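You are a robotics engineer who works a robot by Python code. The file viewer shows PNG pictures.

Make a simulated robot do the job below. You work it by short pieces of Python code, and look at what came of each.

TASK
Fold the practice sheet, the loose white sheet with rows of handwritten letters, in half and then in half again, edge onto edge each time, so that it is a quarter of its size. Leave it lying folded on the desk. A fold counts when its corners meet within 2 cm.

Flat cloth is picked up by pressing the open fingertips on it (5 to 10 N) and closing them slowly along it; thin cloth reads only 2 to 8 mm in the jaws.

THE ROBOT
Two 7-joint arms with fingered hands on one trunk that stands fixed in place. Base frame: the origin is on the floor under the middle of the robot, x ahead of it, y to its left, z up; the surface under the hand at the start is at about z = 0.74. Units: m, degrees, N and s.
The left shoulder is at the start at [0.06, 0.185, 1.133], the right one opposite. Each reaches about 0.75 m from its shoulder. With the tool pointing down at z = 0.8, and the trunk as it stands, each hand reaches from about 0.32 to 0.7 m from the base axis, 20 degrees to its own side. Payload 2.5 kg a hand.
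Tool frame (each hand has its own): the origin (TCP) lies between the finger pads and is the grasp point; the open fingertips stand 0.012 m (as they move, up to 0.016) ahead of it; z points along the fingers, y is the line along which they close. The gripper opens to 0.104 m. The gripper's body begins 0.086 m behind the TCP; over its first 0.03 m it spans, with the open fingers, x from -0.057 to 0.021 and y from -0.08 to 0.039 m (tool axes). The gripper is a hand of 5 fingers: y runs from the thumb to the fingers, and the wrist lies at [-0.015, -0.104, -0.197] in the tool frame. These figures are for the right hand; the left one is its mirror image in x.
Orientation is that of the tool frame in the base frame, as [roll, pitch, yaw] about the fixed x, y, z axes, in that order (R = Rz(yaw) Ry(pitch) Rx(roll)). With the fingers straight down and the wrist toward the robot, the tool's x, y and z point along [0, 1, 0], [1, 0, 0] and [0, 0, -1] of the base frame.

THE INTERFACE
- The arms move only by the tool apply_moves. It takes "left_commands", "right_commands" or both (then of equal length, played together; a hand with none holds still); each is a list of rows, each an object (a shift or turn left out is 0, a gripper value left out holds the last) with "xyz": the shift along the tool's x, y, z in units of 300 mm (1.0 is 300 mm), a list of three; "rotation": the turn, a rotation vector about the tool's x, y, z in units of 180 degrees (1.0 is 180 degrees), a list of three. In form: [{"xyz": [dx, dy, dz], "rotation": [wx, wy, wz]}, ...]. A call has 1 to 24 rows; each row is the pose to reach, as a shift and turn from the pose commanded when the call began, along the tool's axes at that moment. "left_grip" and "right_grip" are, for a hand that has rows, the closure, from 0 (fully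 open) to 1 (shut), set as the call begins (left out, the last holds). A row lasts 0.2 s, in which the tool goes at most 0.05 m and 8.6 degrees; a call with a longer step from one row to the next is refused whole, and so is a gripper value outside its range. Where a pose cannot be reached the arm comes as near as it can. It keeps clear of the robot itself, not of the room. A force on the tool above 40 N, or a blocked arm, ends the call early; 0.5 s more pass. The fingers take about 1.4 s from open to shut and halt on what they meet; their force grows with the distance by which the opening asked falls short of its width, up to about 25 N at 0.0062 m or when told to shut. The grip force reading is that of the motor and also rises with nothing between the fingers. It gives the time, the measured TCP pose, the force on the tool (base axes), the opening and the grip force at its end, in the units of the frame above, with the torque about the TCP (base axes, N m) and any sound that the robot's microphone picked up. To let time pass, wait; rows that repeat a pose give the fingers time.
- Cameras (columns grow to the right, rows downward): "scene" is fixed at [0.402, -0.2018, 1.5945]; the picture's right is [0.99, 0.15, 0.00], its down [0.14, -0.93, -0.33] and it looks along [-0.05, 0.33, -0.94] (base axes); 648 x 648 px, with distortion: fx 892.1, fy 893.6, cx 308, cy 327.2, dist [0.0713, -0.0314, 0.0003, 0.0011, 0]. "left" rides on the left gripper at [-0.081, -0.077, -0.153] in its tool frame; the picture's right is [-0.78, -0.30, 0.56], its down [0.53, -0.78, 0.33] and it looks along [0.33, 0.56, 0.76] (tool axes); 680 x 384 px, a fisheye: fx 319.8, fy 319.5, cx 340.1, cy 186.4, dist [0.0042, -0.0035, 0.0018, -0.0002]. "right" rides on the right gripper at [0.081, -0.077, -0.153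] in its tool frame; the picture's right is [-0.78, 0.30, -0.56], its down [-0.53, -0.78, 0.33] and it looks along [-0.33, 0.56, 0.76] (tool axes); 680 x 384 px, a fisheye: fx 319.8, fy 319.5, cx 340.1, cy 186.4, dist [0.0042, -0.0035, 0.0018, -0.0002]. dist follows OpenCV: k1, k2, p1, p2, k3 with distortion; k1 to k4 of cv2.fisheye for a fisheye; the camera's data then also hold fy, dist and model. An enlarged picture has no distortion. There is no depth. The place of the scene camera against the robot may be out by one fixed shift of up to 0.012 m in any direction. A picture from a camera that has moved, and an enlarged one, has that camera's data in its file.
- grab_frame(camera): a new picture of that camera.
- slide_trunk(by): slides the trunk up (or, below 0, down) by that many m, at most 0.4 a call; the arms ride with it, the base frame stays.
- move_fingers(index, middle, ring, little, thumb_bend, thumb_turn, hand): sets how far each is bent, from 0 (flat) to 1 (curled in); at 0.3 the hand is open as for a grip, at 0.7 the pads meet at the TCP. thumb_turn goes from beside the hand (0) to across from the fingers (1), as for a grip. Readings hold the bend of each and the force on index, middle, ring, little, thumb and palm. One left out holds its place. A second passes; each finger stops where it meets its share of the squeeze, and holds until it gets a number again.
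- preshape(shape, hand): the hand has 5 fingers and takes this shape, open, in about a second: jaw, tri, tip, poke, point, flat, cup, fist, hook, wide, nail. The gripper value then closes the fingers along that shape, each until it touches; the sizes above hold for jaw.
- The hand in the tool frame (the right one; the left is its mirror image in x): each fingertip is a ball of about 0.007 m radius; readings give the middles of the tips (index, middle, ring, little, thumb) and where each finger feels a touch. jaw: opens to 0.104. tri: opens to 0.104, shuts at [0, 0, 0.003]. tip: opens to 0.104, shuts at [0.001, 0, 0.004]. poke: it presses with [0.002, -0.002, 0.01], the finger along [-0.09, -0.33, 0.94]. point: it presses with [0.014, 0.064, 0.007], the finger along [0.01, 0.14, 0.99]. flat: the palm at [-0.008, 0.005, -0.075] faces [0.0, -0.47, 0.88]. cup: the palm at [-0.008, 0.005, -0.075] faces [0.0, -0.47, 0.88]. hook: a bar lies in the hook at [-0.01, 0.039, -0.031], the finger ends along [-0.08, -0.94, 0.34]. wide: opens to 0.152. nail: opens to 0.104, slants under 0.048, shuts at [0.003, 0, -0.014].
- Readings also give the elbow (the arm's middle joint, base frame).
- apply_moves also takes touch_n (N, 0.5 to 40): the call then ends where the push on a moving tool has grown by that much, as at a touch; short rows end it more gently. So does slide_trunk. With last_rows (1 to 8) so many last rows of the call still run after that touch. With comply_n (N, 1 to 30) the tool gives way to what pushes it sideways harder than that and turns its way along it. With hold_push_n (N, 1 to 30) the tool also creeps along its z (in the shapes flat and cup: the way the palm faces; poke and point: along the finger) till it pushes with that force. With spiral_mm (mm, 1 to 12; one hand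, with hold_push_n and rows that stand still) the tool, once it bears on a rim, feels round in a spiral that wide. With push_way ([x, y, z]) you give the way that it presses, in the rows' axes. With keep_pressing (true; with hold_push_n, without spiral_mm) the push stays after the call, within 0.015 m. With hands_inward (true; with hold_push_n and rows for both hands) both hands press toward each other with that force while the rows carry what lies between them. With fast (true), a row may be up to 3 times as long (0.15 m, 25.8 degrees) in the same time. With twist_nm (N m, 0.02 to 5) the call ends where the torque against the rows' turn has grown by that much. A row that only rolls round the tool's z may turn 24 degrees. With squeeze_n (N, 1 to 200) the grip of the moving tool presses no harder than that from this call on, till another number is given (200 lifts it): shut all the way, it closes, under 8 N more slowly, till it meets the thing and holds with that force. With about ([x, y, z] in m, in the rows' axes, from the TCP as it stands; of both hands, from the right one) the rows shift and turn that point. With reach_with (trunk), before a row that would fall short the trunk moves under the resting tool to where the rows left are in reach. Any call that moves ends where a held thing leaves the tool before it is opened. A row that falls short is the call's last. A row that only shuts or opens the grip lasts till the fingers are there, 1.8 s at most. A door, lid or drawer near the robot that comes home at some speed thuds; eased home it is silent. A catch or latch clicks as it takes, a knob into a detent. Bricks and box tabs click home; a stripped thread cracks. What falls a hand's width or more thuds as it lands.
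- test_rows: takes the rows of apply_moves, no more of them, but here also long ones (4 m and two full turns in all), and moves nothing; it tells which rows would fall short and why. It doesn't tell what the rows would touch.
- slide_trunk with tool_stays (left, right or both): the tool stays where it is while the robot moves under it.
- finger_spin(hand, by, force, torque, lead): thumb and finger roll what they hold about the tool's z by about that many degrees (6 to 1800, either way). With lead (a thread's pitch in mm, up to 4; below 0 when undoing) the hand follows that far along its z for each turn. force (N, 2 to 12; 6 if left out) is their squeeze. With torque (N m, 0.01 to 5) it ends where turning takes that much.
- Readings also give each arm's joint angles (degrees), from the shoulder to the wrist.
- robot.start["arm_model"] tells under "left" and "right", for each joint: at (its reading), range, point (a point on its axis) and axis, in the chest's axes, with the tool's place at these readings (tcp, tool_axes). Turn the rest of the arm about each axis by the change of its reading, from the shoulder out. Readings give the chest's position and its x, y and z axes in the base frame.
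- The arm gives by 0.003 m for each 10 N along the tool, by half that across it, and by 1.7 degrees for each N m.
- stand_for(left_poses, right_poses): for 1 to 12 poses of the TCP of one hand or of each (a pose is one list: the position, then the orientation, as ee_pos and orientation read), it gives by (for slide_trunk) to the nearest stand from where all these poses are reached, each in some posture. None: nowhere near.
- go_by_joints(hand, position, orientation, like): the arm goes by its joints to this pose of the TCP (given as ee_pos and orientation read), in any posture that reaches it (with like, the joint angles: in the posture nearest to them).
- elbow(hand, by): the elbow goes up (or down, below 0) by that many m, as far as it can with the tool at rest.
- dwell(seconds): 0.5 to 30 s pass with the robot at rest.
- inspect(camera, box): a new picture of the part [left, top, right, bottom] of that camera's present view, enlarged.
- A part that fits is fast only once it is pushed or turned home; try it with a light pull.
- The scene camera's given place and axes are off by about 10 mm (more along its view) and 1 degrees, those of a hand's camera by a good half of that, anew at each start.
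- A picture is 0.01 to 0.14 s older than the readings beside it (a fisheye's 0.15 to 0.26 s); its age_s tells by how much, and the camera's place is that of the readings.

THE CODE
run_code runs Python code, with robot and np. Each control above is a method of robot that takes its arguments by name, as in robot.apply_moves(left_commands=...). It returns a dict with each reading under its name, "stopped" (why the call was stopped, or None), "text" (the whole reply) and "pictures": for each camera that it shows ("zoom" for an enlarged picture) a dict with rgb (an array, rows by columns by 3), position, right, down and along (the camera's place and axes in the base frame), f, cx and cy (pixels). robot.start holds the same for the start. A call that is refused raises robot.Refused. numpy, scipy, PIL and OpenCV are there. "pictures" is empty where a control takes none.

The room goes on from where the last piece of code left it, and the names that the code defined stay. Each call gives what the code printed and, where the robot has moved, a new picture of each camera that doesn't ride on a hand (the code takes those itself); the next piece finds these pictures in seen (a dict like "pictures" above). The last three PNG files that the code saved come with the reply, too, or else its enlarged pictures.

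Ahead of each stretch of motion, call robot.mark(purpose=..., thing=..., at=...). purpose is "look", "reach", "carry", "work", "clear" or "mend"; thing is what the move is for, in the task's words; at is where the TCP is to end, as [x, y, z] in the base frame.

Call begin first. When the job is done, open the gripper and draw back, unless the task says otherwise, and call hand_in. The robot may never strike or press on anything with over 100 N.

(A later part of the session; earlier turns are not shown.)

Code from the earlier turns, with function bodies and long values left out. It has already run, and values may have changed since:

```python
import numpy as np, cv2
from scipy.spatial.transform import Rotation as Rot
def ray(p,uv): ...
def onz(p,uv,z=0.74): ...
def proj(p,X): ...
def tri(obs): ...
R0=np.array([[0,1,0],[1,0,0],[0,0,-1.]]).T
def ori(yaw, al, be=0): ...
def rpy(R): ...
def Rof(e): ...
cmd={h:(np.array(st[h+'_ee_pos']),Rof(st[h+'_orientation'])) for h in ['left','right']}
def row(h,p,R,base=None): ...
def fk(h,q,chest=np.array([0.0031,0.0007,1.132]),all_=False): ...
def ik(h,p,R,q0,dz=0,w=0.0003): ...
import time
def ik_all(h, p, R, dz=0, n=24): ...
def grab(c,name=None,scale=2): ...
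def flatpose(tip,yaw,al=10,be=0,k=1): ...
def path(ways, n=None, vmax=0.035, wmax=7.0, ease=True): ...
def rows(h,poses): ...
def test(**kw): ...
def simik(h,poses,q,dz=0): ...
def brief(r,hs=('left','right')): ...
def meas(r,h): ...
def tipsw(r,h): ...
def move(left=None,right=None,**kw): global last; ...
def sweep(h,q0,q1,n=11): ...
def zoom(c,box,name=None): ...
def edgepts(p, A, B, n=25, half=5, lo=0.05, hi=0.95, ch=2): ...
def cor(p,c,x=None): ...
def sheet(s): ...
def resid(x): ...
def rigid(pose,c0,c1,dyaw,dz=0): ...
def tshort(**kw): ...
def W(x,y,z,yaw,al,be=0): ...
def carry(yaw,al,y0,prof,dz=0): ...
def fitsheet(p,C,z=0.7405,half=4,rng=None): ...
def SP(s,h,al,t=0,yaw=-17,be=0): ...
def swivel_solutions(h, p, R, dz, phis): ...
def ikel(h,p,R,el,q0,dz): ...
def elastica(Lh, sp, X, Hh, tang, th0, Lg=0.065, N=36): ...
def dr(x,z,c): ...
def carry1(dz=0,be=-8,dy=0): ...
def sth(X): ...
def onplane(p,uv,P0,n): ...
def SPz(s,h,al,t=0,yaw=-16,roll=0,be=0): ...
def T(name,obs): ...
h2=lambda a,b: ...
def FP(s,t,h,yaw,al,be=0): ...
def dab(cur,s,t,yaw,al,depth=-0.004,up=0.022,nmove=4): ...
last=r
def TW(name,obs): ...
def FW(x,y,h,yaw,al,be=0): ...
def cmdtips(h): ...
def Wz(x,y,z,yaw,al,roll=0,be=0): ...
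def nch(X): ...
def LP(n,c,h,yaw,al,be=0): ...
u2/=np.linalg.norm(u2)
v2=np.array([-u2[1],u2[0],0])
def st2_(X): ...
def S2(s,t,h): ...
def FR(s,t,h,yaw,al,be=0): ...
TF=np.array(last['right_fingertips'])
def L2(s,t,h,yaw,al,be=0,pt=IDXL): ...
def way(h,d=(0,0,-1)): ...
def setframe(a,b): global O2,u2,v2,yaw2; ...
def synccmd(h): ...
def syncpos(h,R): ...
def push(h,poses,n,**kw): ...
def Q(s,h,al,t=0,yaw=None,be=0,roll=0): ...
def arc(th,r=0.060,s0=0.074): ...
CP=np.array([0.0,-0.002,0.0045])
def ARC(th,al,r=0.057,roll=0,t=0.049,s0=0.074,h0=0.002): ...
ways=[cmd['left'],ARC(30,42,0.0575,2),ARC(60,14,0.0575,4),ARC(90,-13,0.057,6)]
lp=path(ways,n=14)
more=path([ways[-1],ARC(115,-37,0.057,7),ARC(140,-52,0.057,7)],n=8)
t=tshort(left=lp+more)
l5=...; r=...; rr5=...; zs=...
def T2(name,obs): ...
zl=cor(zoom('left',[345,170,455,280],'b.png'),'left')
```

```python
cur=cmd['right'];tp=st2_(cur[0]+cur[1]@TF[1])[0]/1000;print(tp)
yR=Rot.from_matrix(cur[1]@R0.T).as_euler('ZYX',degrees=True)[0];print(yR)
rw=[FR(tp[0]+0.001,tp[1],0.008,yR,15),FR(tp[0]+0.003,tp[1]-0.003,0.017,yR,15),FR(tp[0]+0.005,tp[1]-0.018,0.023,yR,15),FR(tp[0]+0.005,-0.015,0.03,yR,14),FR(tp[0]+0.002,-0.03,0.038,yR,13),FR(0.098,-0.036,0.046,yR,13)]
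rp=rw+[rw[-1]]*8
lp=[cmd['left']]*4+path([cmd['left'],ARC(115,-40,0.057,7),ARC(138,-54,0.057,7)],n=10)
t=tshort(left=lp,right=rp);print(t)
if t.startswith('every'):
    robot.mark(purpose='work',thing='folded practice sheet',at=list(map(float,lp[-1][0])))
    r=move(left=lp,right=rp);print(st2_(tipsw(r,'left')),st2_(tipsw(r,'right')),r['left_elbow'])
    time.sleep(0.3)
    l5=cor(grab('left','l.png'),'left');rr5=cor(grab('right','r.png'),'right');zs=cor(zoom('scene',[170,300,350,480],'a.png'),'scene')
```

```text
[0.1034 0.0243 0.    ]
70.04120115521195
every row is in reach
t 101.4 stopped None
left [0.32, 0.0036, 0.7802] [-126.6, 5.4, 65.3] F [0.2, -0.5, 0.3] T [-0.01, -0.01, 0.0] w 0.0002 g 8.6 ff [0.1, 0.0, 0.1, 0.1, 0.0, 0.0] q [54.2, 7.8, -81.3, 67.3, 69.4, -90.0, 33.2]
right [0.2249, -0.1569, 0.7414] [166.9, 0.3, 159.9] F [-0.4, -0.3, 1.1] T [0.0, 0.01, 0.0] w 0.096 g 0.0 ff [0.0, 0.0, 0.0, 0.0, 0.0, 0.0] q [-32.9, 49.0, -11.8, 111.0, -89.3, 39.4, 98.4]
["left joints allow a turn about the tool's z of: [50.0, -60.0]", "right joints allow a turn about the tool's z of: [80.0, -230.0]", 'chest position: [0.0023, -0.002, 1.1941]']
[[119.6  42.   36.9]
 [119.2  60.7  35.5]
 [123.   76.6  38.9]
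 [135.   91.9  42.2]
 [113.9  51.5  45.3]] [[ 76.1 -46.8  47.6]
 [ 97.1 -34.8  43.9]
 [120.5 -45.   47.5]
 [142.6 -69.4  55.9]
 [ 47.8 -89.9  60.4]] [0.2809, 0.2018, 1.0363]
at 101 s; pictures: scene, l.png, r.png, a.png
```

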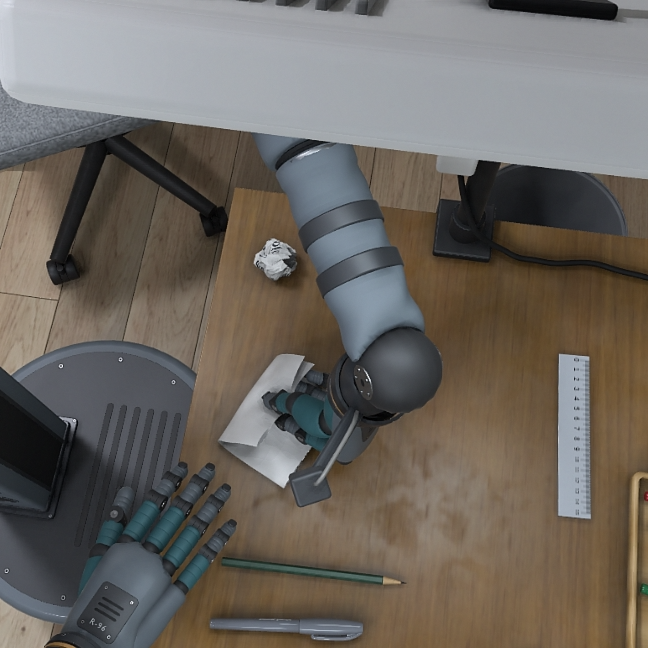

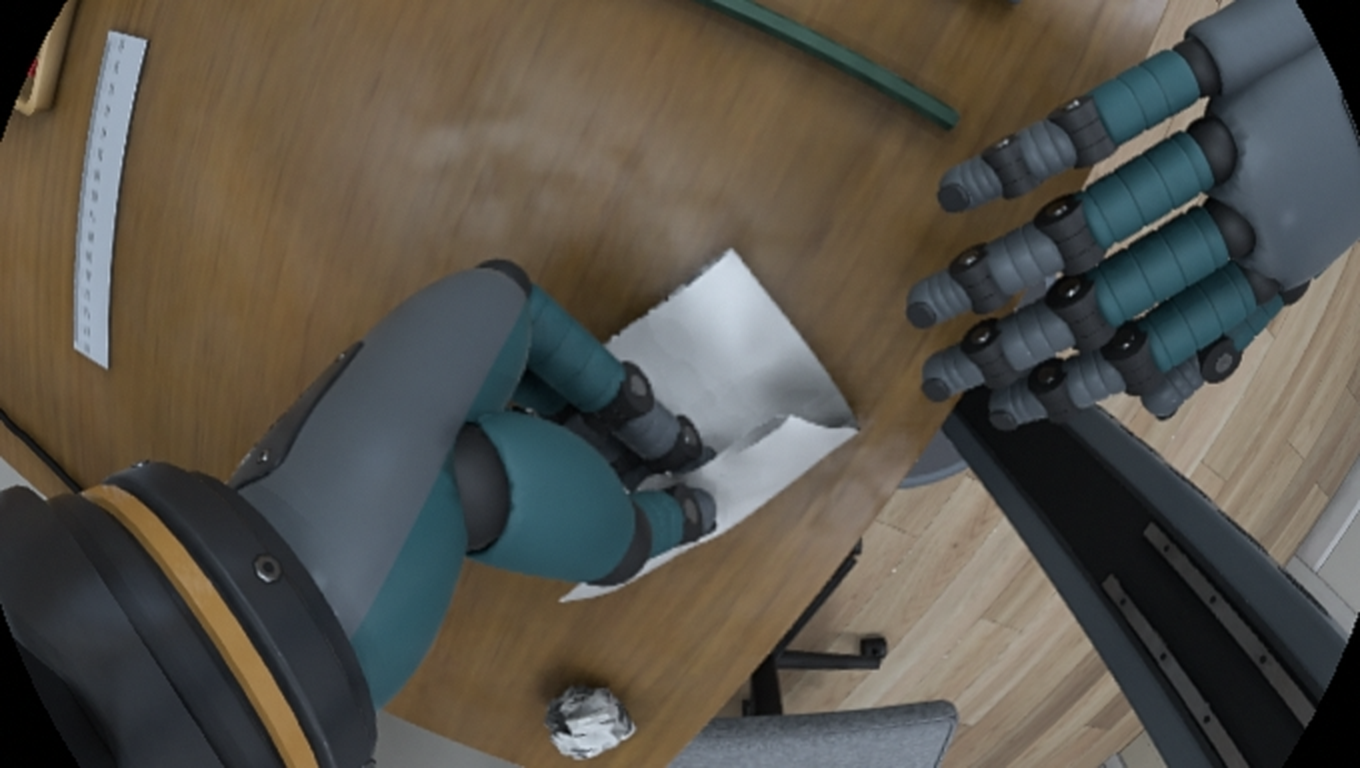

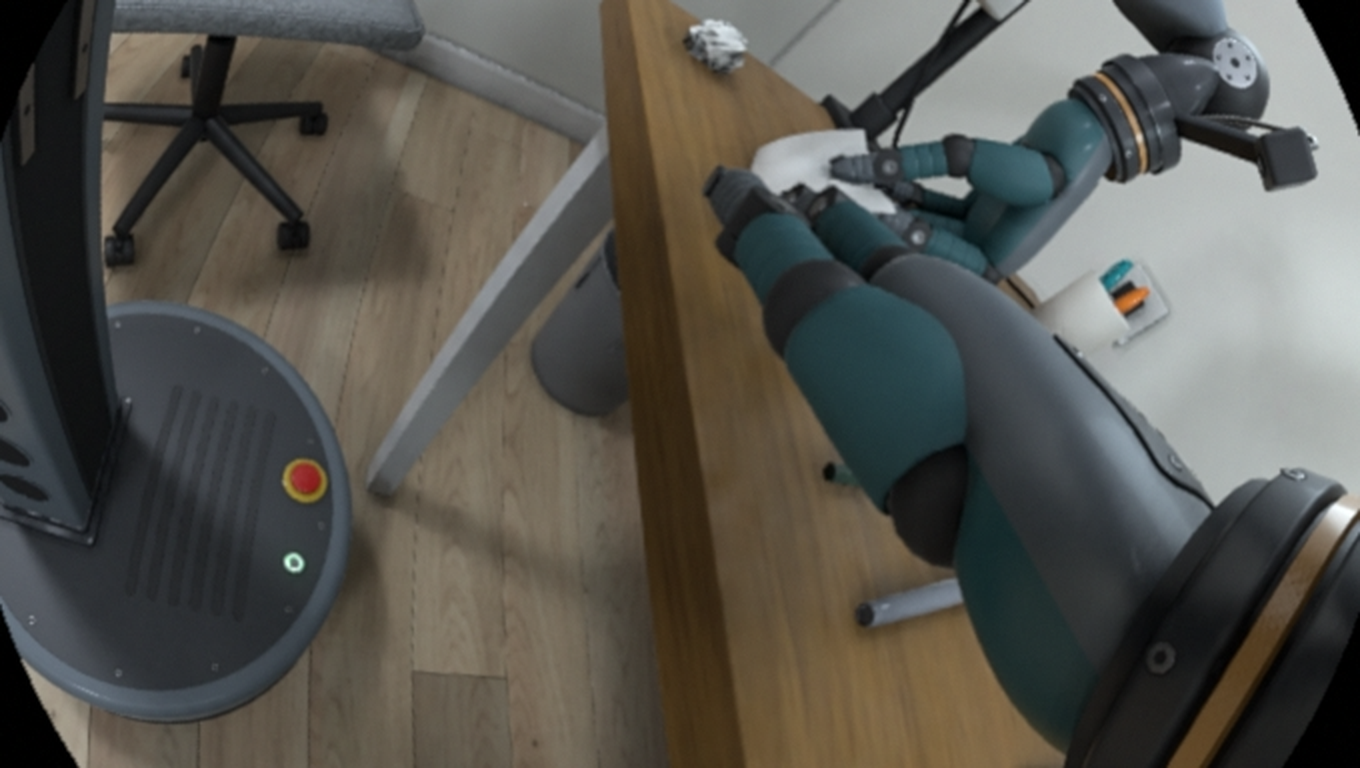

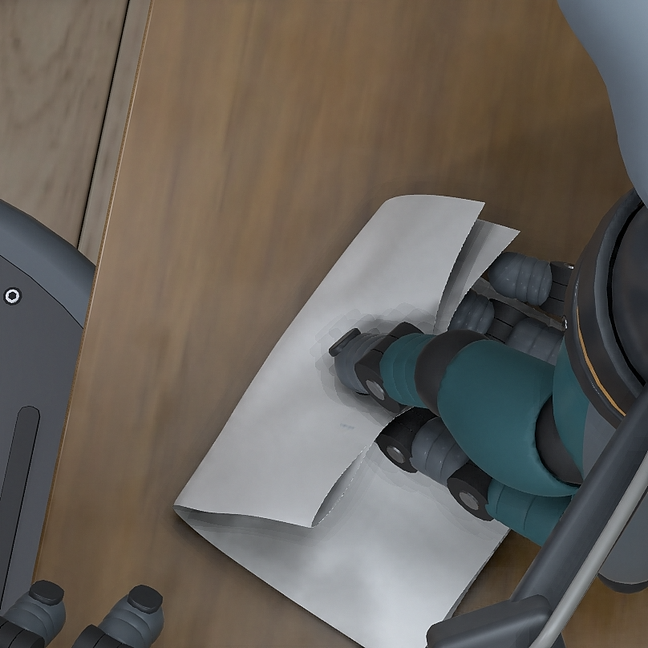

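```python
zs2=cor(zoom('scene',[200,345,360,505],'a.png'),'scene');s5=cor(grab('scene'),'scene')
zl=cor(zoom('left',[330,110,460,240],'b.png'),'left');zr=cor(zoom('right',[360,40,480,160],'c.png'),'right')
hg=T2('hinge',[(zs,[175,506]),(l5,h2(860,430))])
cL=T2('cL',[(zs,[313,527]),(l5,h2(790,415))])
cR=T2('cR',[(s5,[283.5,487]),(l5,h2(732,249))])
lL=T2('lowL',[(zs,[484,203]),(l5,h2(558,601)),(rr5,h2(864,129))])
print(np.linalg.norm(cL-hg),np.linalg.norm(cR-hg))
print(st2_(onz(l5,[h2(732,249),h2(860,430),h2(606,343)],0.745)))
```

```text
hinge [85.8 -1.9 17.8] [0.2 0.2]
cL [129.3   3.5  65.2] [0. 0.]
cR [162.3  -9.9  18.3] [0.2 0.2]
lowL [122.2 101.5  57.3] [0.8 0.7 1.4]
0.06461662404241839 0.07699161499744003
[[159.9  -8.7   5.8]
 [ 78.8  -0.3   5.8]
 [164.6  44.    5.8]]
at 101 s; pictures: a.png, b.png, c.png
```

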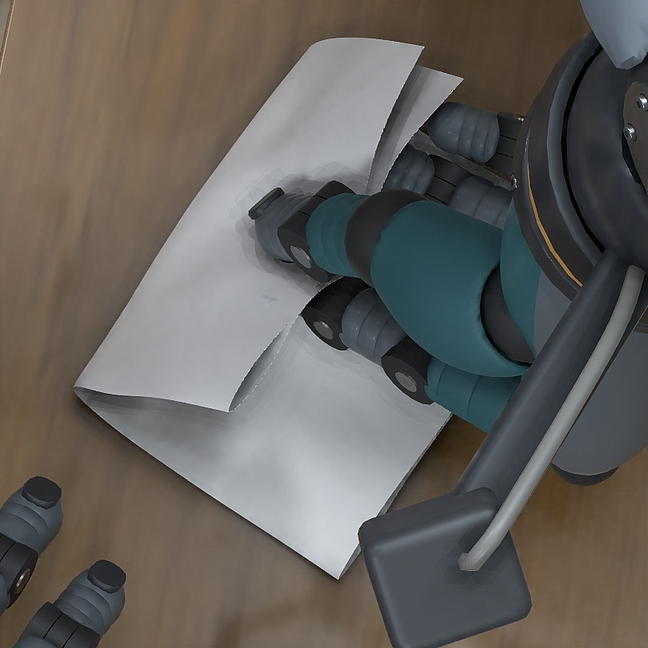

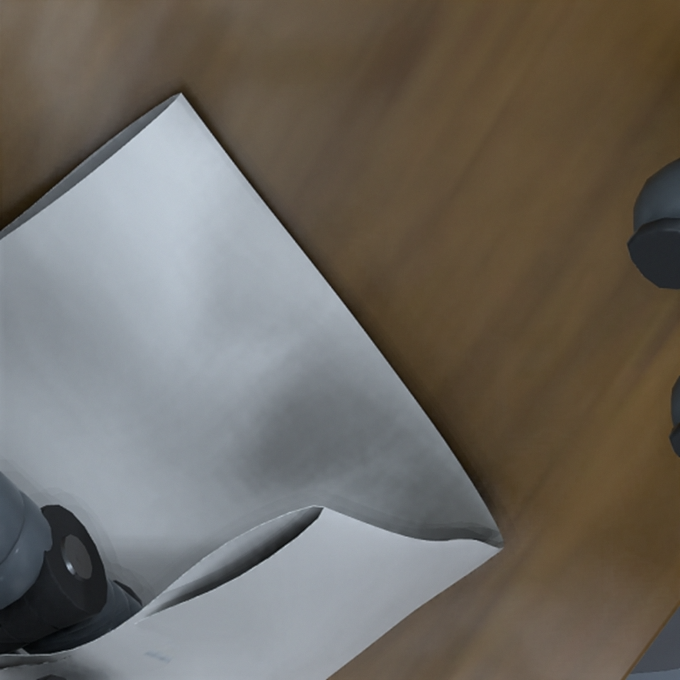

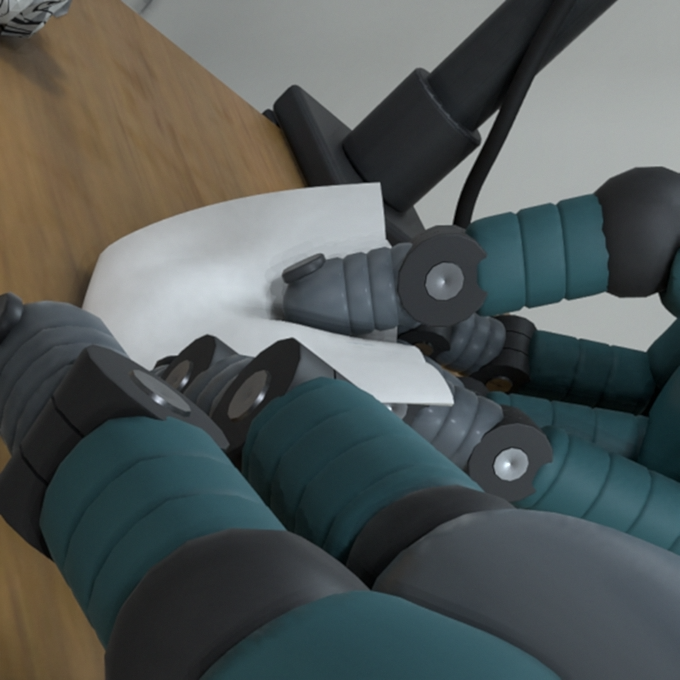

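```python
def TH(s,t,h,al,half,roll=0,yaw=None,be=0):
    R=ori(yaw2 if yaw is None else yaw,al,be)@Rot.from_euler('z',roll,degrees=True).as_matrix()
    return S2(s,t,h)-R@np.array([0,-half,0.003]),R
ways=[cmd['left'],TH(0.114,0.0515,0.045,-40,0.0155,5,-22),TH(0.119,0.051,0.040,-22,0.0155,2,-24)]
lp=path(ways,n=6,ease=False)
nx=path([ways[-1],TH(0.124,0.050,0.035,-6,0.027,0,-25),TH(0.136,0.049,0.021,8,0.027,0,-25)],n=8)
t=tshort(left=lp+nx);print(t)
if t.startswith('every'):
    robot.mark(purpose='work',thing='folded practice sheet',at=list(map(float,nx[-1][0])))
    r=move(left=lp,left_grip=0.84);print(st2_(tipsw(r,'left')),r['left_fingertips'])
    time.sleep(0.3)
    l5=cor(grab('left','l.png'),'left');zr=cor(zoom('right',[350,30,490,170],'c.png'),'right');zs=cor(zoom('scene',[190,330,370,510],'a.png'),'scene')
```

```text
every row is in reach
t 103.0 stopped None
left [0.3324, -0.0008, 0.7784] [-158.3, 0.6, 64.3] F [-0.1, 0.2, 0.3] T [-0.02, -0.02, 0.0] w 0.0155 g 0.1 ff [0.0, 0.1, 0.1, 0.0, 0.0, 0.0] q [50.1, 23.3, -86.8, 103.0, 39.0, -76.5, 56.3]
right [0.2247, -0.1567, 0.7415] [166.9, 0.3, 159.9] F [-0.8, 0.6, 0.9] T [0.0, 0.03, 0.0] w 0.096 g 0.0 ff [0.1, 0.0, 0.0, 0.1, 0.0, 0.1] q [-32.9, 49.0, -11.8, 111.0, -89.2, 39.5, 98.4]
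["left joints allow a turn about the tool's z of: [110.0, -100.0]", 'chest position: [0.0018, -0.0015, 1.194]']
[[146.3  43.1  29.6]
 [146.9  59.   29.5]
 [151.9  76.4  32.8]
 [158.5  90.7  43.7]
 [118.   51.4  42. ]] [[-0.0054, 0.0153, 0.0043], [0.0105, 0.0145, 0.0045], [0.0282, 0.0164, 0.0], [0.0429, 0.0172, -0.0122], [0.0002, -0.0162, 0.0034]]
at 103 s; pictures: scene, l.png, c.png, a.png
```

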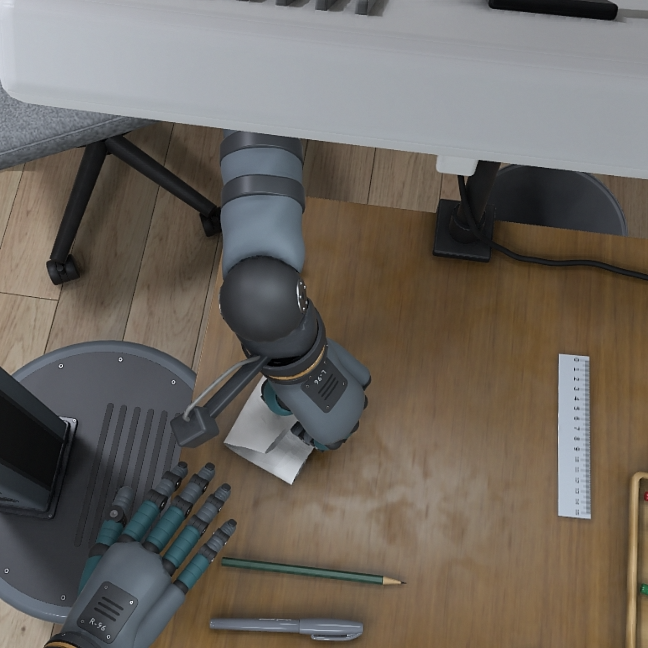

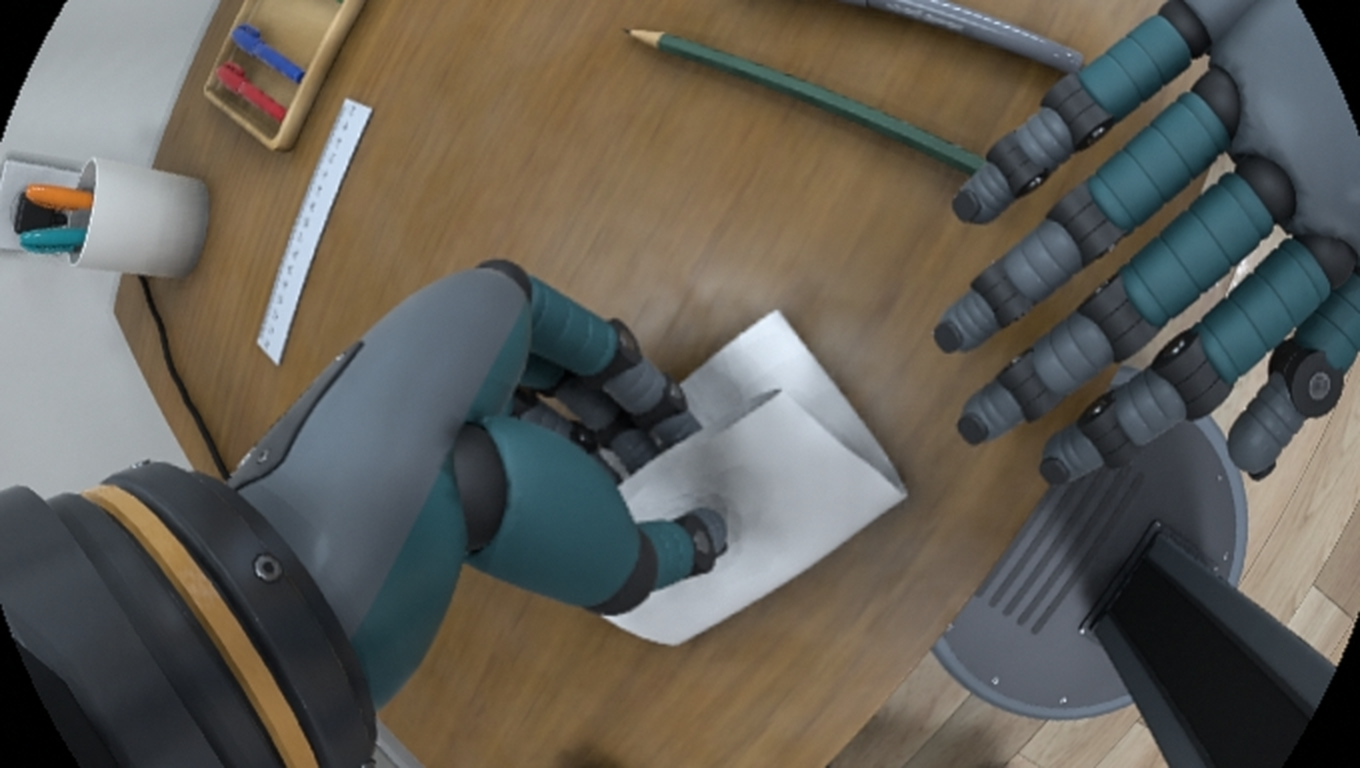

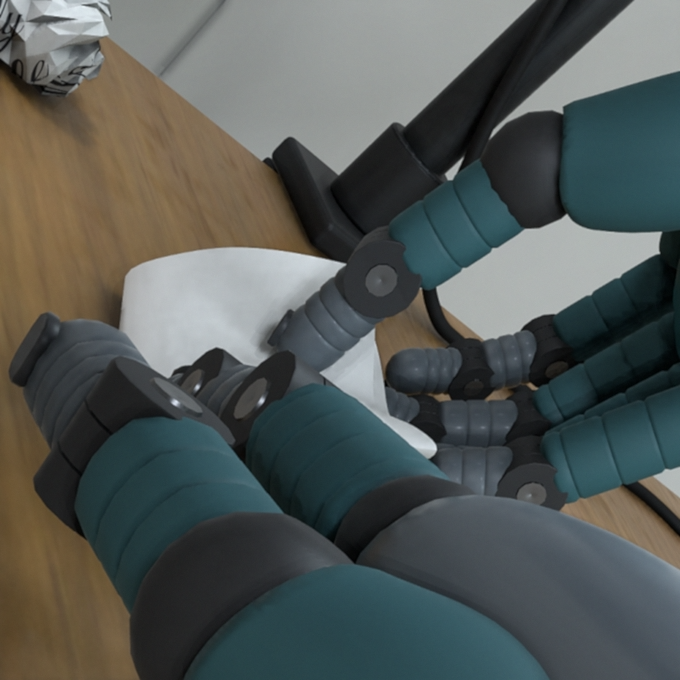

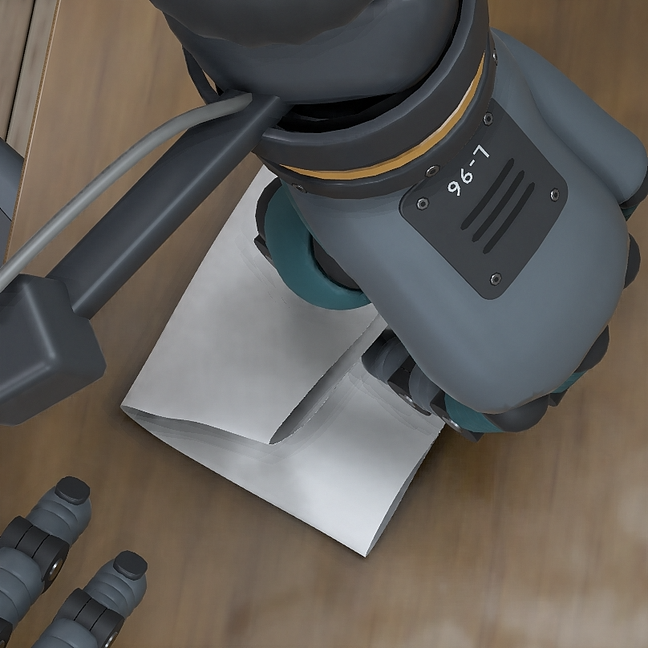

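```python
hg=T2('hinge',[(zs,[121,406]),(l5,h2(907,495))]);cL=T2('cL',[(zs,[271,444]),(l5,h2(780,390))]);cR=T2('cR',[(zs,[366,558]),(l5,h2(778,310))])
print(st2_(onz(l5,[h2(679,645)],0.75)),st2_(onz(zs,[[446,424]],0.745)))
print(np.linalg.norm(cL-hg),np.linalg.norm(cR-hg))
nx=path([cmd['left'],TH(0.122,0.051,0.038,-8,0.027,0,-25),TH(0.129,0.050,0.030,2,0.027,0,-25),TH(0.135,0.050,0.021,9,0.027,0,-25)],n=8,ease=False)
t=tshort(left=nx);print(t)
if t.startswith('every'):
    robot.mark(purpose='work',thing='folded practice sheet',at=list(map(float,nx[-1][0])))
    r=move(left=nx,left_grip=0.62);print(st2_(tipsw(r,'left')),r['left_fingertips'])
    time.sleep(0.3)
    l5=cor(grab('left','l.png'),'left');zr=cor(zoom('right',[350,30,490,170],'c.png'),'right');zs=cor(zoom('scene',[190,330,370,510],'a.png'),'scene')
```

```text
hinge [92.7 -3.5 26.2] [0.7 0.7]
cL [137.4   3.1  55. ] [0.2 0.2]
cR [167.1  -3.6   8. ] [0.3 0.3]
[[90.5 98.7 10.8]] [[167.6  38.9   5.8]]
0.053505880684895646 0.07656483695664645
every row is in reach
t 105.1 stopped None
left [0.3571, -0.0116, 0.7671] [170.8, 0.2, 65.0] F [-0.5, 0.8, 0.1] T [-0.01, -0.02, -0.02] w 0.0377 g 0.1 ff [0.1, 0.0, 0.1, 0.1, 0.0, 0.0] q [37.3, 31.1, -91.6, 110.9, -7.9, -62.2, 75.0]
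right [0.225, -0.1568, 0.7414] [166.9, 0.3, 159.9] F [-0.9, 0.1, 0.2] T [0.02, -0.01, 0.0] w 0.096 g 0.0 ff [0.0, 0.1, 0.1, 0.0, 0.0, 0.0] q [-32.8, 49.1, -11.8, 111.0, -89.2, 39.5, 98.4]
["left joints allow a turn about the tool's z of: [80.0, -90.0]", 'chest position: [0.0023, -0.0014, 1.1938]']
[[187.5  39.1  27.7]
 [189.4  57.3  28.4]
 [190.4  73.7  32.7]
 [192.4  88.3  44.3]
 [134.4  50.   20.8]] [[-0.0071, 0.0266, 0.0045], [0.0112, 0.0272, 0.0039], [0.0276, 0.0276, -0.0005], [0.0423, 0.0303, -0.0119], [-0.0003, -0.0276, 0.0027]]
at 105 s; pictures: scene, l.png, c.png, a.png
```

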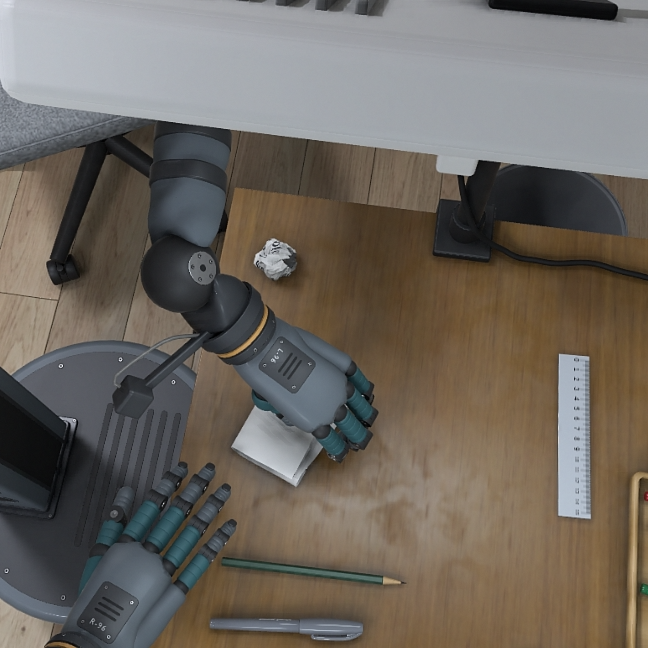

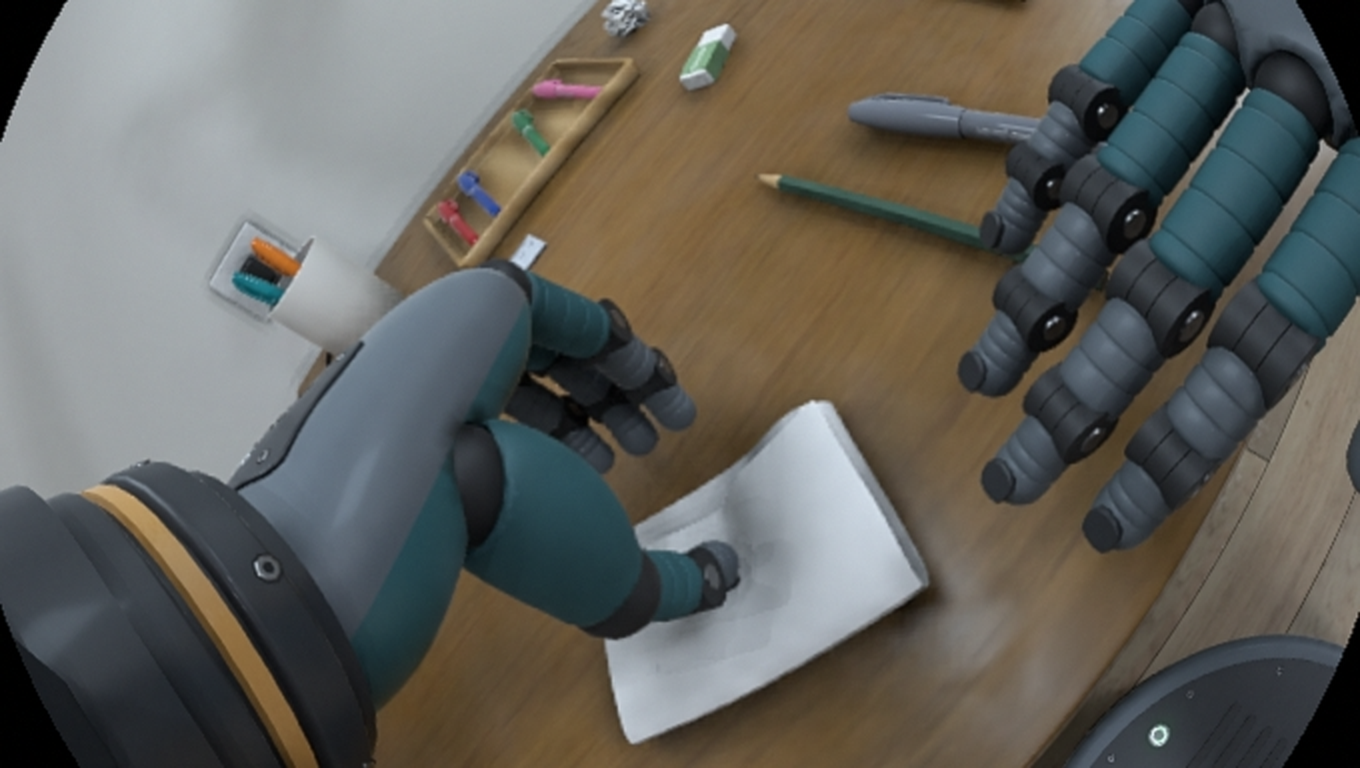

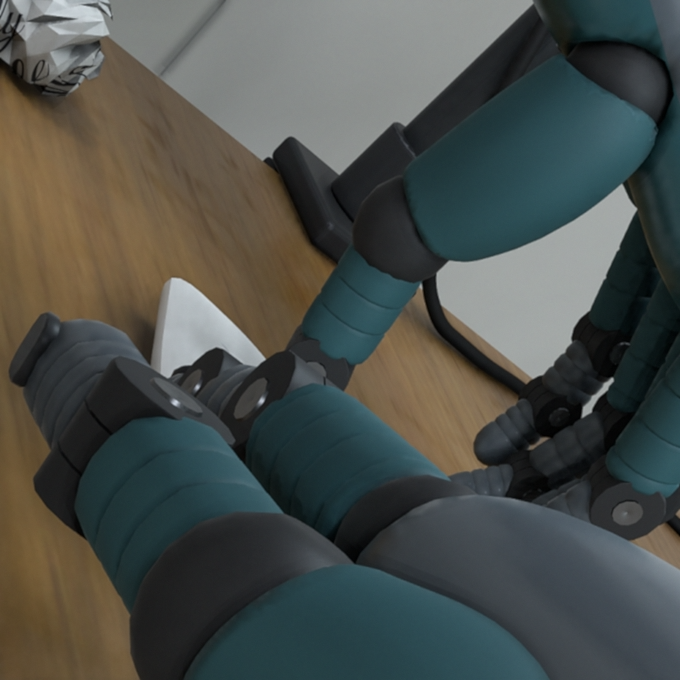

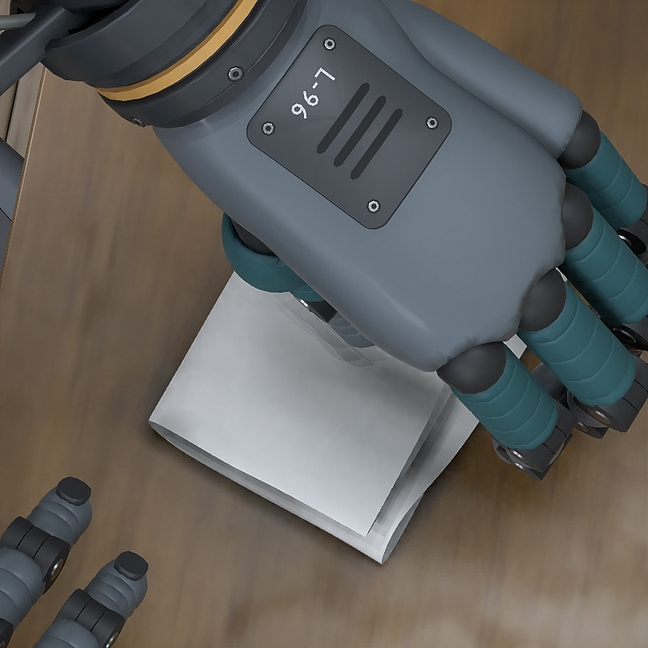

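```python
hg=T2('hinge R',[(zs,[149,422]),(l5,h2(929,585))]);cL=T2('cL',[(zs,[367,534]),(l5,h2(812,402))]);cR=T2('cR',[(zs,[384,565]),(l5,h2(830,402))])
hl=T2('hinge L',[(l5,h2(634,743)),(zr,[174,277])])
print(np.linalg.norm(cL-hg),np.linalg.norm(cR-hg))
zl=cor(zoom('left',[290,190,480,380],'b.png'),'left')
print(last['left_elbow'],cmd['left'][0]+cmd['left'][1]@np.array([-0.081,-0.077,-0.153]))
```

```text
hinge R [98.7 -1.6 12.4] [0.8 0.8]
cL [165.4   0.5  18.2] [0.3 0.3]
cR [171.7  -2.3   4. ] [0.2 0.2]
hinge L [96.9 98.1 15.7] [0.1 0.1]
0.06702907710573758 0.07352261047329098
[0.2025, 0.3099, 1.0] [ 0.2321 -0.043   0.9065]
at 105 s; pictures: b.png
```

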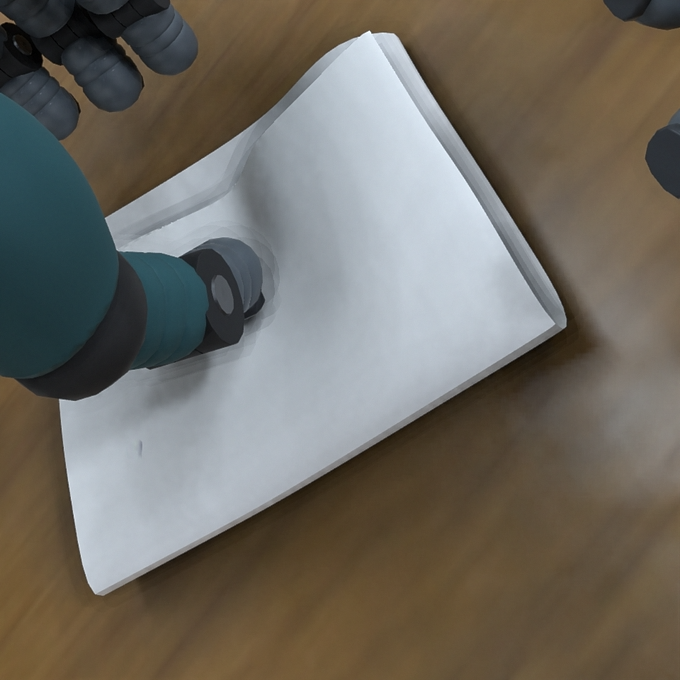

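```python
ways=[cmd['right'],FR(0.101,0.003,0.043,69.4,13),FR(0.1025,0.017,0.031,69.4,13),FR(0.1025,0.018,0.016,69.4,13)]
rp=path(ways,n=7)+[FR(0.1025,0.018,h,69.4,13) for h in (0.011,0.007,0.004)]
t=tshort(right=rp);print(t)
if t.startswith('every'):
    robot.mark(purpose='work',thing='second fold of the practice sheet',at=list(map(float,rp[-1][0])))
    r=move(right=rp);cmd['right']=rp[-1]
    r=push('right',[cmd['right']]*7,16,keep_pressing=True);print(st2_(tipsw(r,'right')),st2_(tipsw(r,'left')))
    time.sleep(0.3)
    l5=cor(grab('left','l.png'),'left');zr=cor(zoom('right',[340,30,480,170],'c.png'),'right');zs=cor(zoom('scene',[190,330,370,510],'a.png'),'scene')
```

```text
every row is in reach
t 107.6 stopped None
left [0.3571, -0.0115, 0.7671] [170.8, 0.1, 65.0] F [0.4, -0.2, -0.7] T [0.0, -0.01, 0.01] w 0.0379 g 0.1 ff [0.1, 0.0, 0.0, 0.0, 0.0, 0.0] q [37.4, 31.0, -91.6, 110.8, -7.9, -62.2, 75.0]
right [0.2471, -0.1066, 0.6998] [166.3, 0.3, 159.5] F [0.4, -0.4, 3.0] T [0.29, -0.18, 0.05] w 0.096 g 0.0 ff [0.1, 0.1, 0.0, 0.0, 0.1, 0.0] q [-20.6, 38.4, -22.8, 101.5, -98.8, 38.9, 101.5]
["right joints allow a turn about the tool's z of: [60.0, -240.0]", 'chest position: [0.0021, -0.0011, 1.1939]']
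t 109.5 stopped None
left [0.357, -0.0114, 0.7673] [170.8, 0.1, 65.0] F [-0.4, -0.7, 0.2] T [0.0, -0.01, 0.0] w 0.0379 g 0.0 ff [0.0, 0.1, 0.0, 0.0, 0.0, 0.0] q [37.4, 31.0, -91.5, 110.7, -7.8, -62.1, 75.0]
right [0.2501, -0.1045, 0.6955] [163.9, 0.9, 159.3] F [-1.6, 0.5, 14.0] T [1.25, -0.73, 0.11] w 0.0 g 0.0 ff [0.9, 0.1, 0.0, 0.0, 0.0, 0.1] q [-20.3, 36.9, -22.4, 98.3, -93.4, 38.8, 94.4]
["right joints allow a turn about the tool's z of: [60.0, -240.0]", 'chest position: [0.0002, -0.0001, 1.1936]']
[[ 81.1  10.1   7.1]
 [104.2  21.3   7.4]
 [125.6  10.5   7.7]
 [147.9 -14.9  13.8]
 [ 52.8 -34.7  16.4]] [[187.4  39.3  27.9]
 [189.3  57.5  28.6]
 [190.2  73.9  33. ]
 [192.2  88.5  44.6]
 [135.5  50.2  20.5]]
at 109 s; pictures: scene, l.png, c.png, a.png
```

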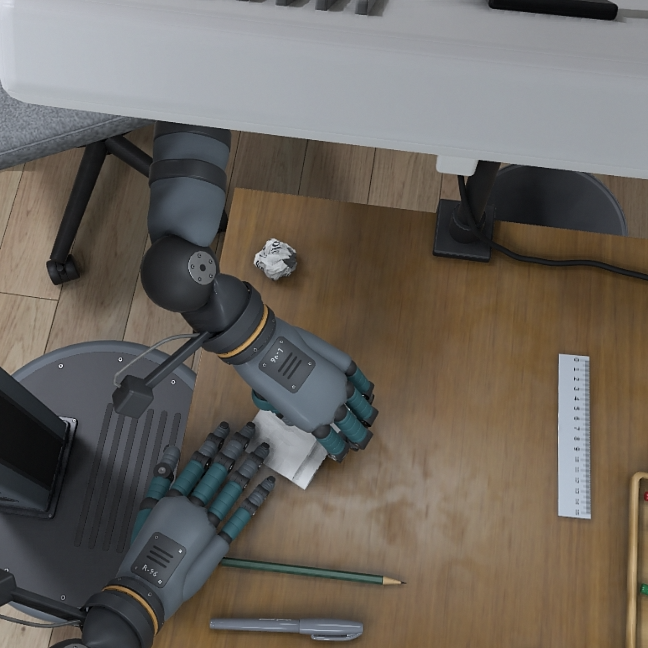

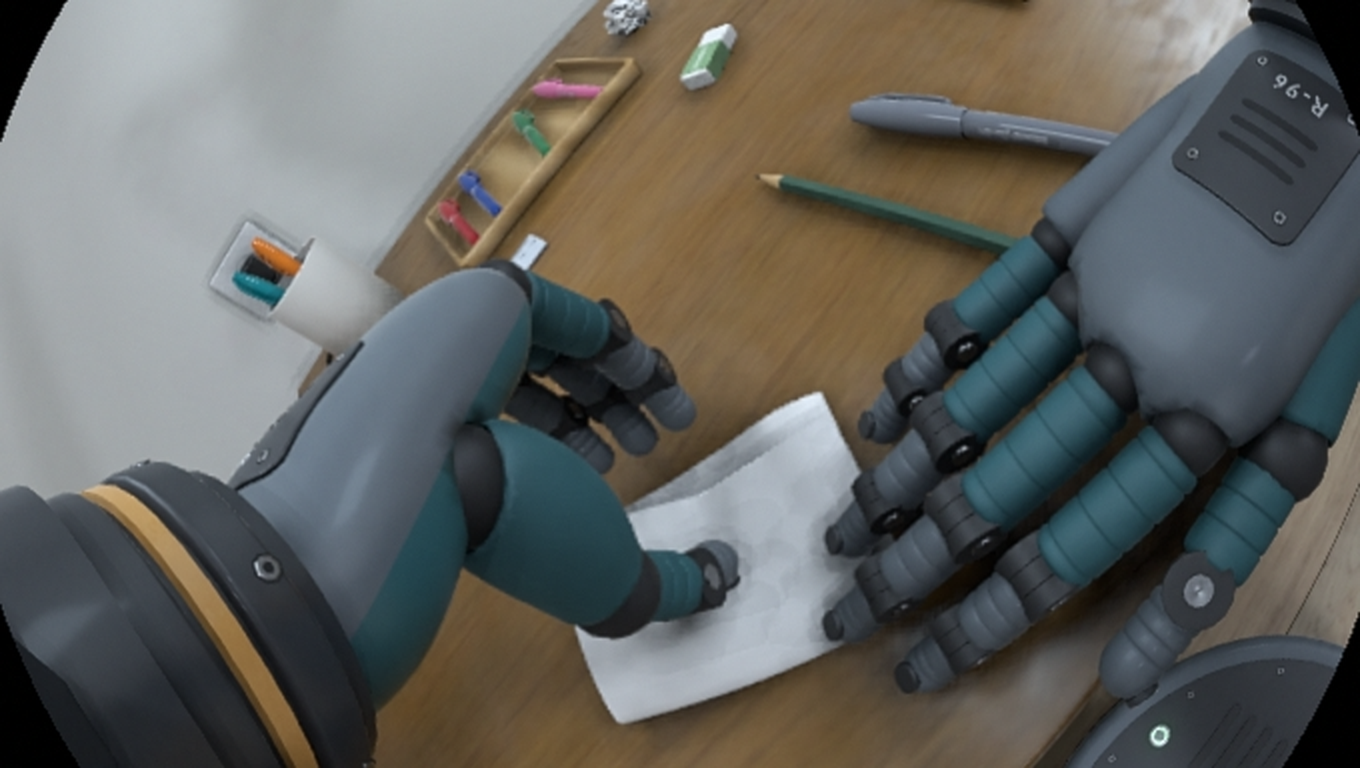

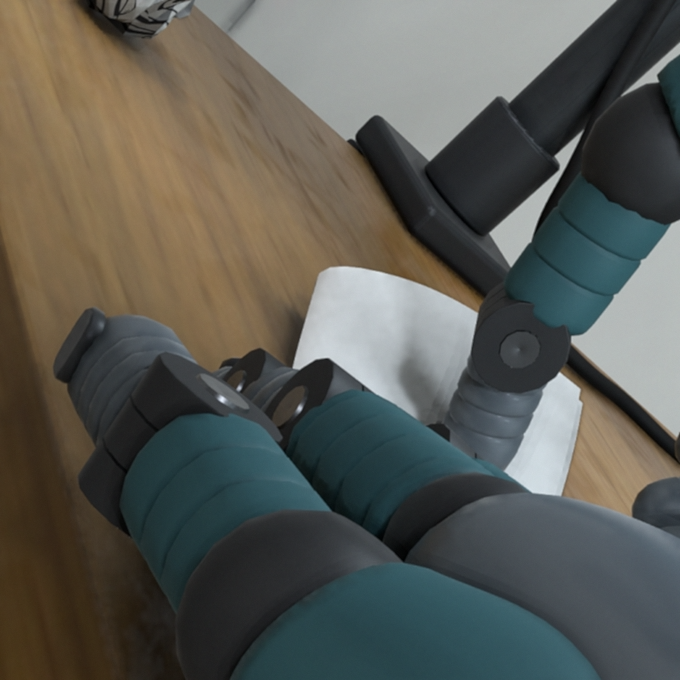

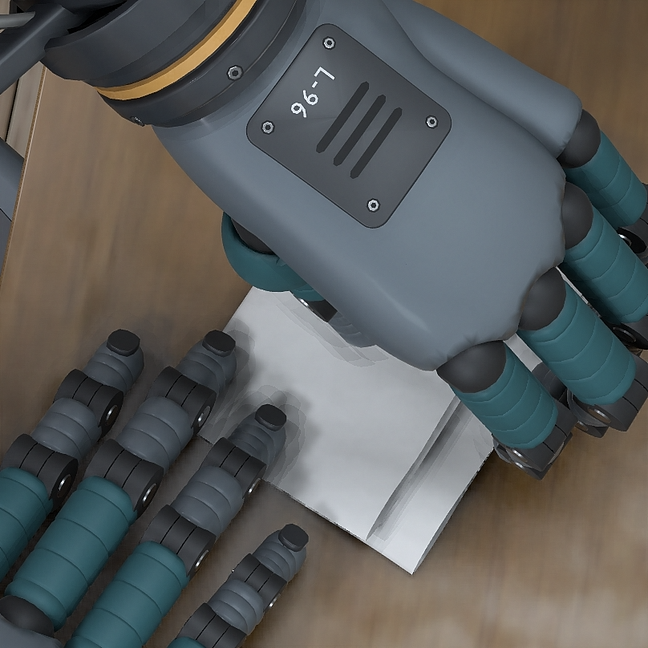

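```python
zl=cor(zoom('left',[280,180,470,370],'b.png'),'left');zs2=cor(zoom('scene',[230,400,338,508],'a.png'),'scene')
print(st2_(onz(zs,[[412,575],[200,433],[245,300]],0.742)))
for h in (0.005,0.015,0.025,0.035): print(h,st2_(onz(zs,[[365,541]],0.7392+h)),proj(zl,onz(zs,[[365,541]],0.7392+h)))
print(proj(zl,onz(zs,[[412,575]],0.742)))
hl=T2('hinge L',[(l5,h2(621,724)),(zr,[322,268])])
```

```text
[[179.4  -0.5   2.8]
 [110.4   4.7   2.8]
 [102.1  42.6   2.8]]
0.005 [[164.2   0.9   5. ]] [[436.9238  95.1584]]
0.015 [[165.5  -0.6  15. ]] [[418.904   66.9851]]
0.025 [[166.7  -2.   25. ]] [[399.7056  36.969 ]]
0.035 [[168.   -3.4  35. ]] [[379.209    4.9233]]
[[416.8259  46.4686]]
hinge L [105.1 103.9  12.9] [0.4 0.4]
at 109 s; pictures: b.png, a.png
```

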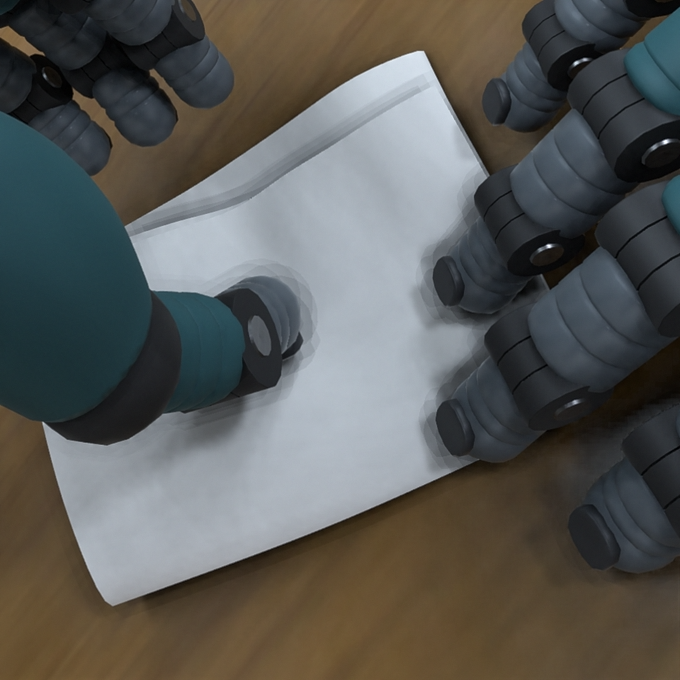

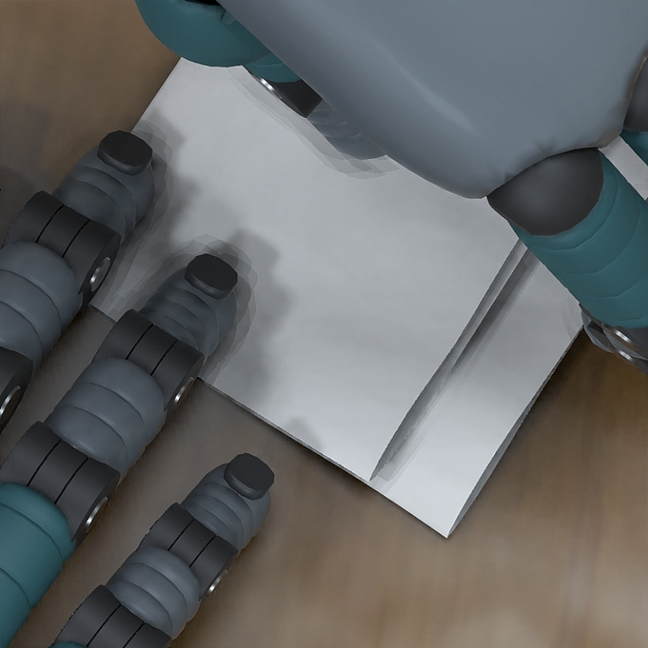

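```python
p0,Rc=cmd['left']
lw=[cmd['left'],(p0+[0,0,0.03],Rc),(p0+[0,0,0.065]+u2*0.03+v2*0.005,ori(-25,-12))]
lp=path(lw,n=7)
t=tshort(left=lp);print(t)
robot.mark(purpose='clear',thing='folded practice sheet',at=list(map(float,lp[-1][0])))
r=move(left=lp);print(st2_(tipsw(r,'left')))
time.sleep(0.3)
l5=cor(grab('left'),'left');zl=cor(zoom('left',[300,220,460,380],'b.png'),'left');zr=cor(zoom('right',[370,30,510,170],'c.png'),'right');zs=cor(zoom('scene',[215,345,375,505],'a.png'),'scene')
```

```text
every row is in reach
t 111.5 stopped None
left [0.3865, -0.0187, 0.8329] [-168.2, 0.0, 64.9] F [0.1, -0.1, 0.1] T [0.01, 0.01, -0.01] w 0.0379 g 0.0 ff [0.0, 0.0, 0.0, 0.0, 0.0, 0.1] q [55.2, 22.4, -82.1, 104.6, 36.7, -77.4, 56.3]
right [0.2514, -0.1022, 0.697] [163.7, 1.0, 159.4] F [-0.9, 1.4, 16.4] T [1.29, -0.83, 0.06] w 0.0 g 0.1 ff [0.1, 0.3, 0.0, 0.0, 0.1, 0.1] q [-20.4, 36.7, -22.3, 98.3, -93.0, 38.6, 93.8]
["left joints allow a turn about the tool's z of: [120.0, -110.0]", 'chest position: [0.0011, 0.0004, 1.1944]']
[[215.7  42.9  83.9]
 [217.8  61.1  84.3]
 [220.4  77.3  88.5]
 [226.5  91.6  99.2]
 [164.6  53.9  95.8]]
at 112 s; pictures: scene, b.png, c.png, a.png
```

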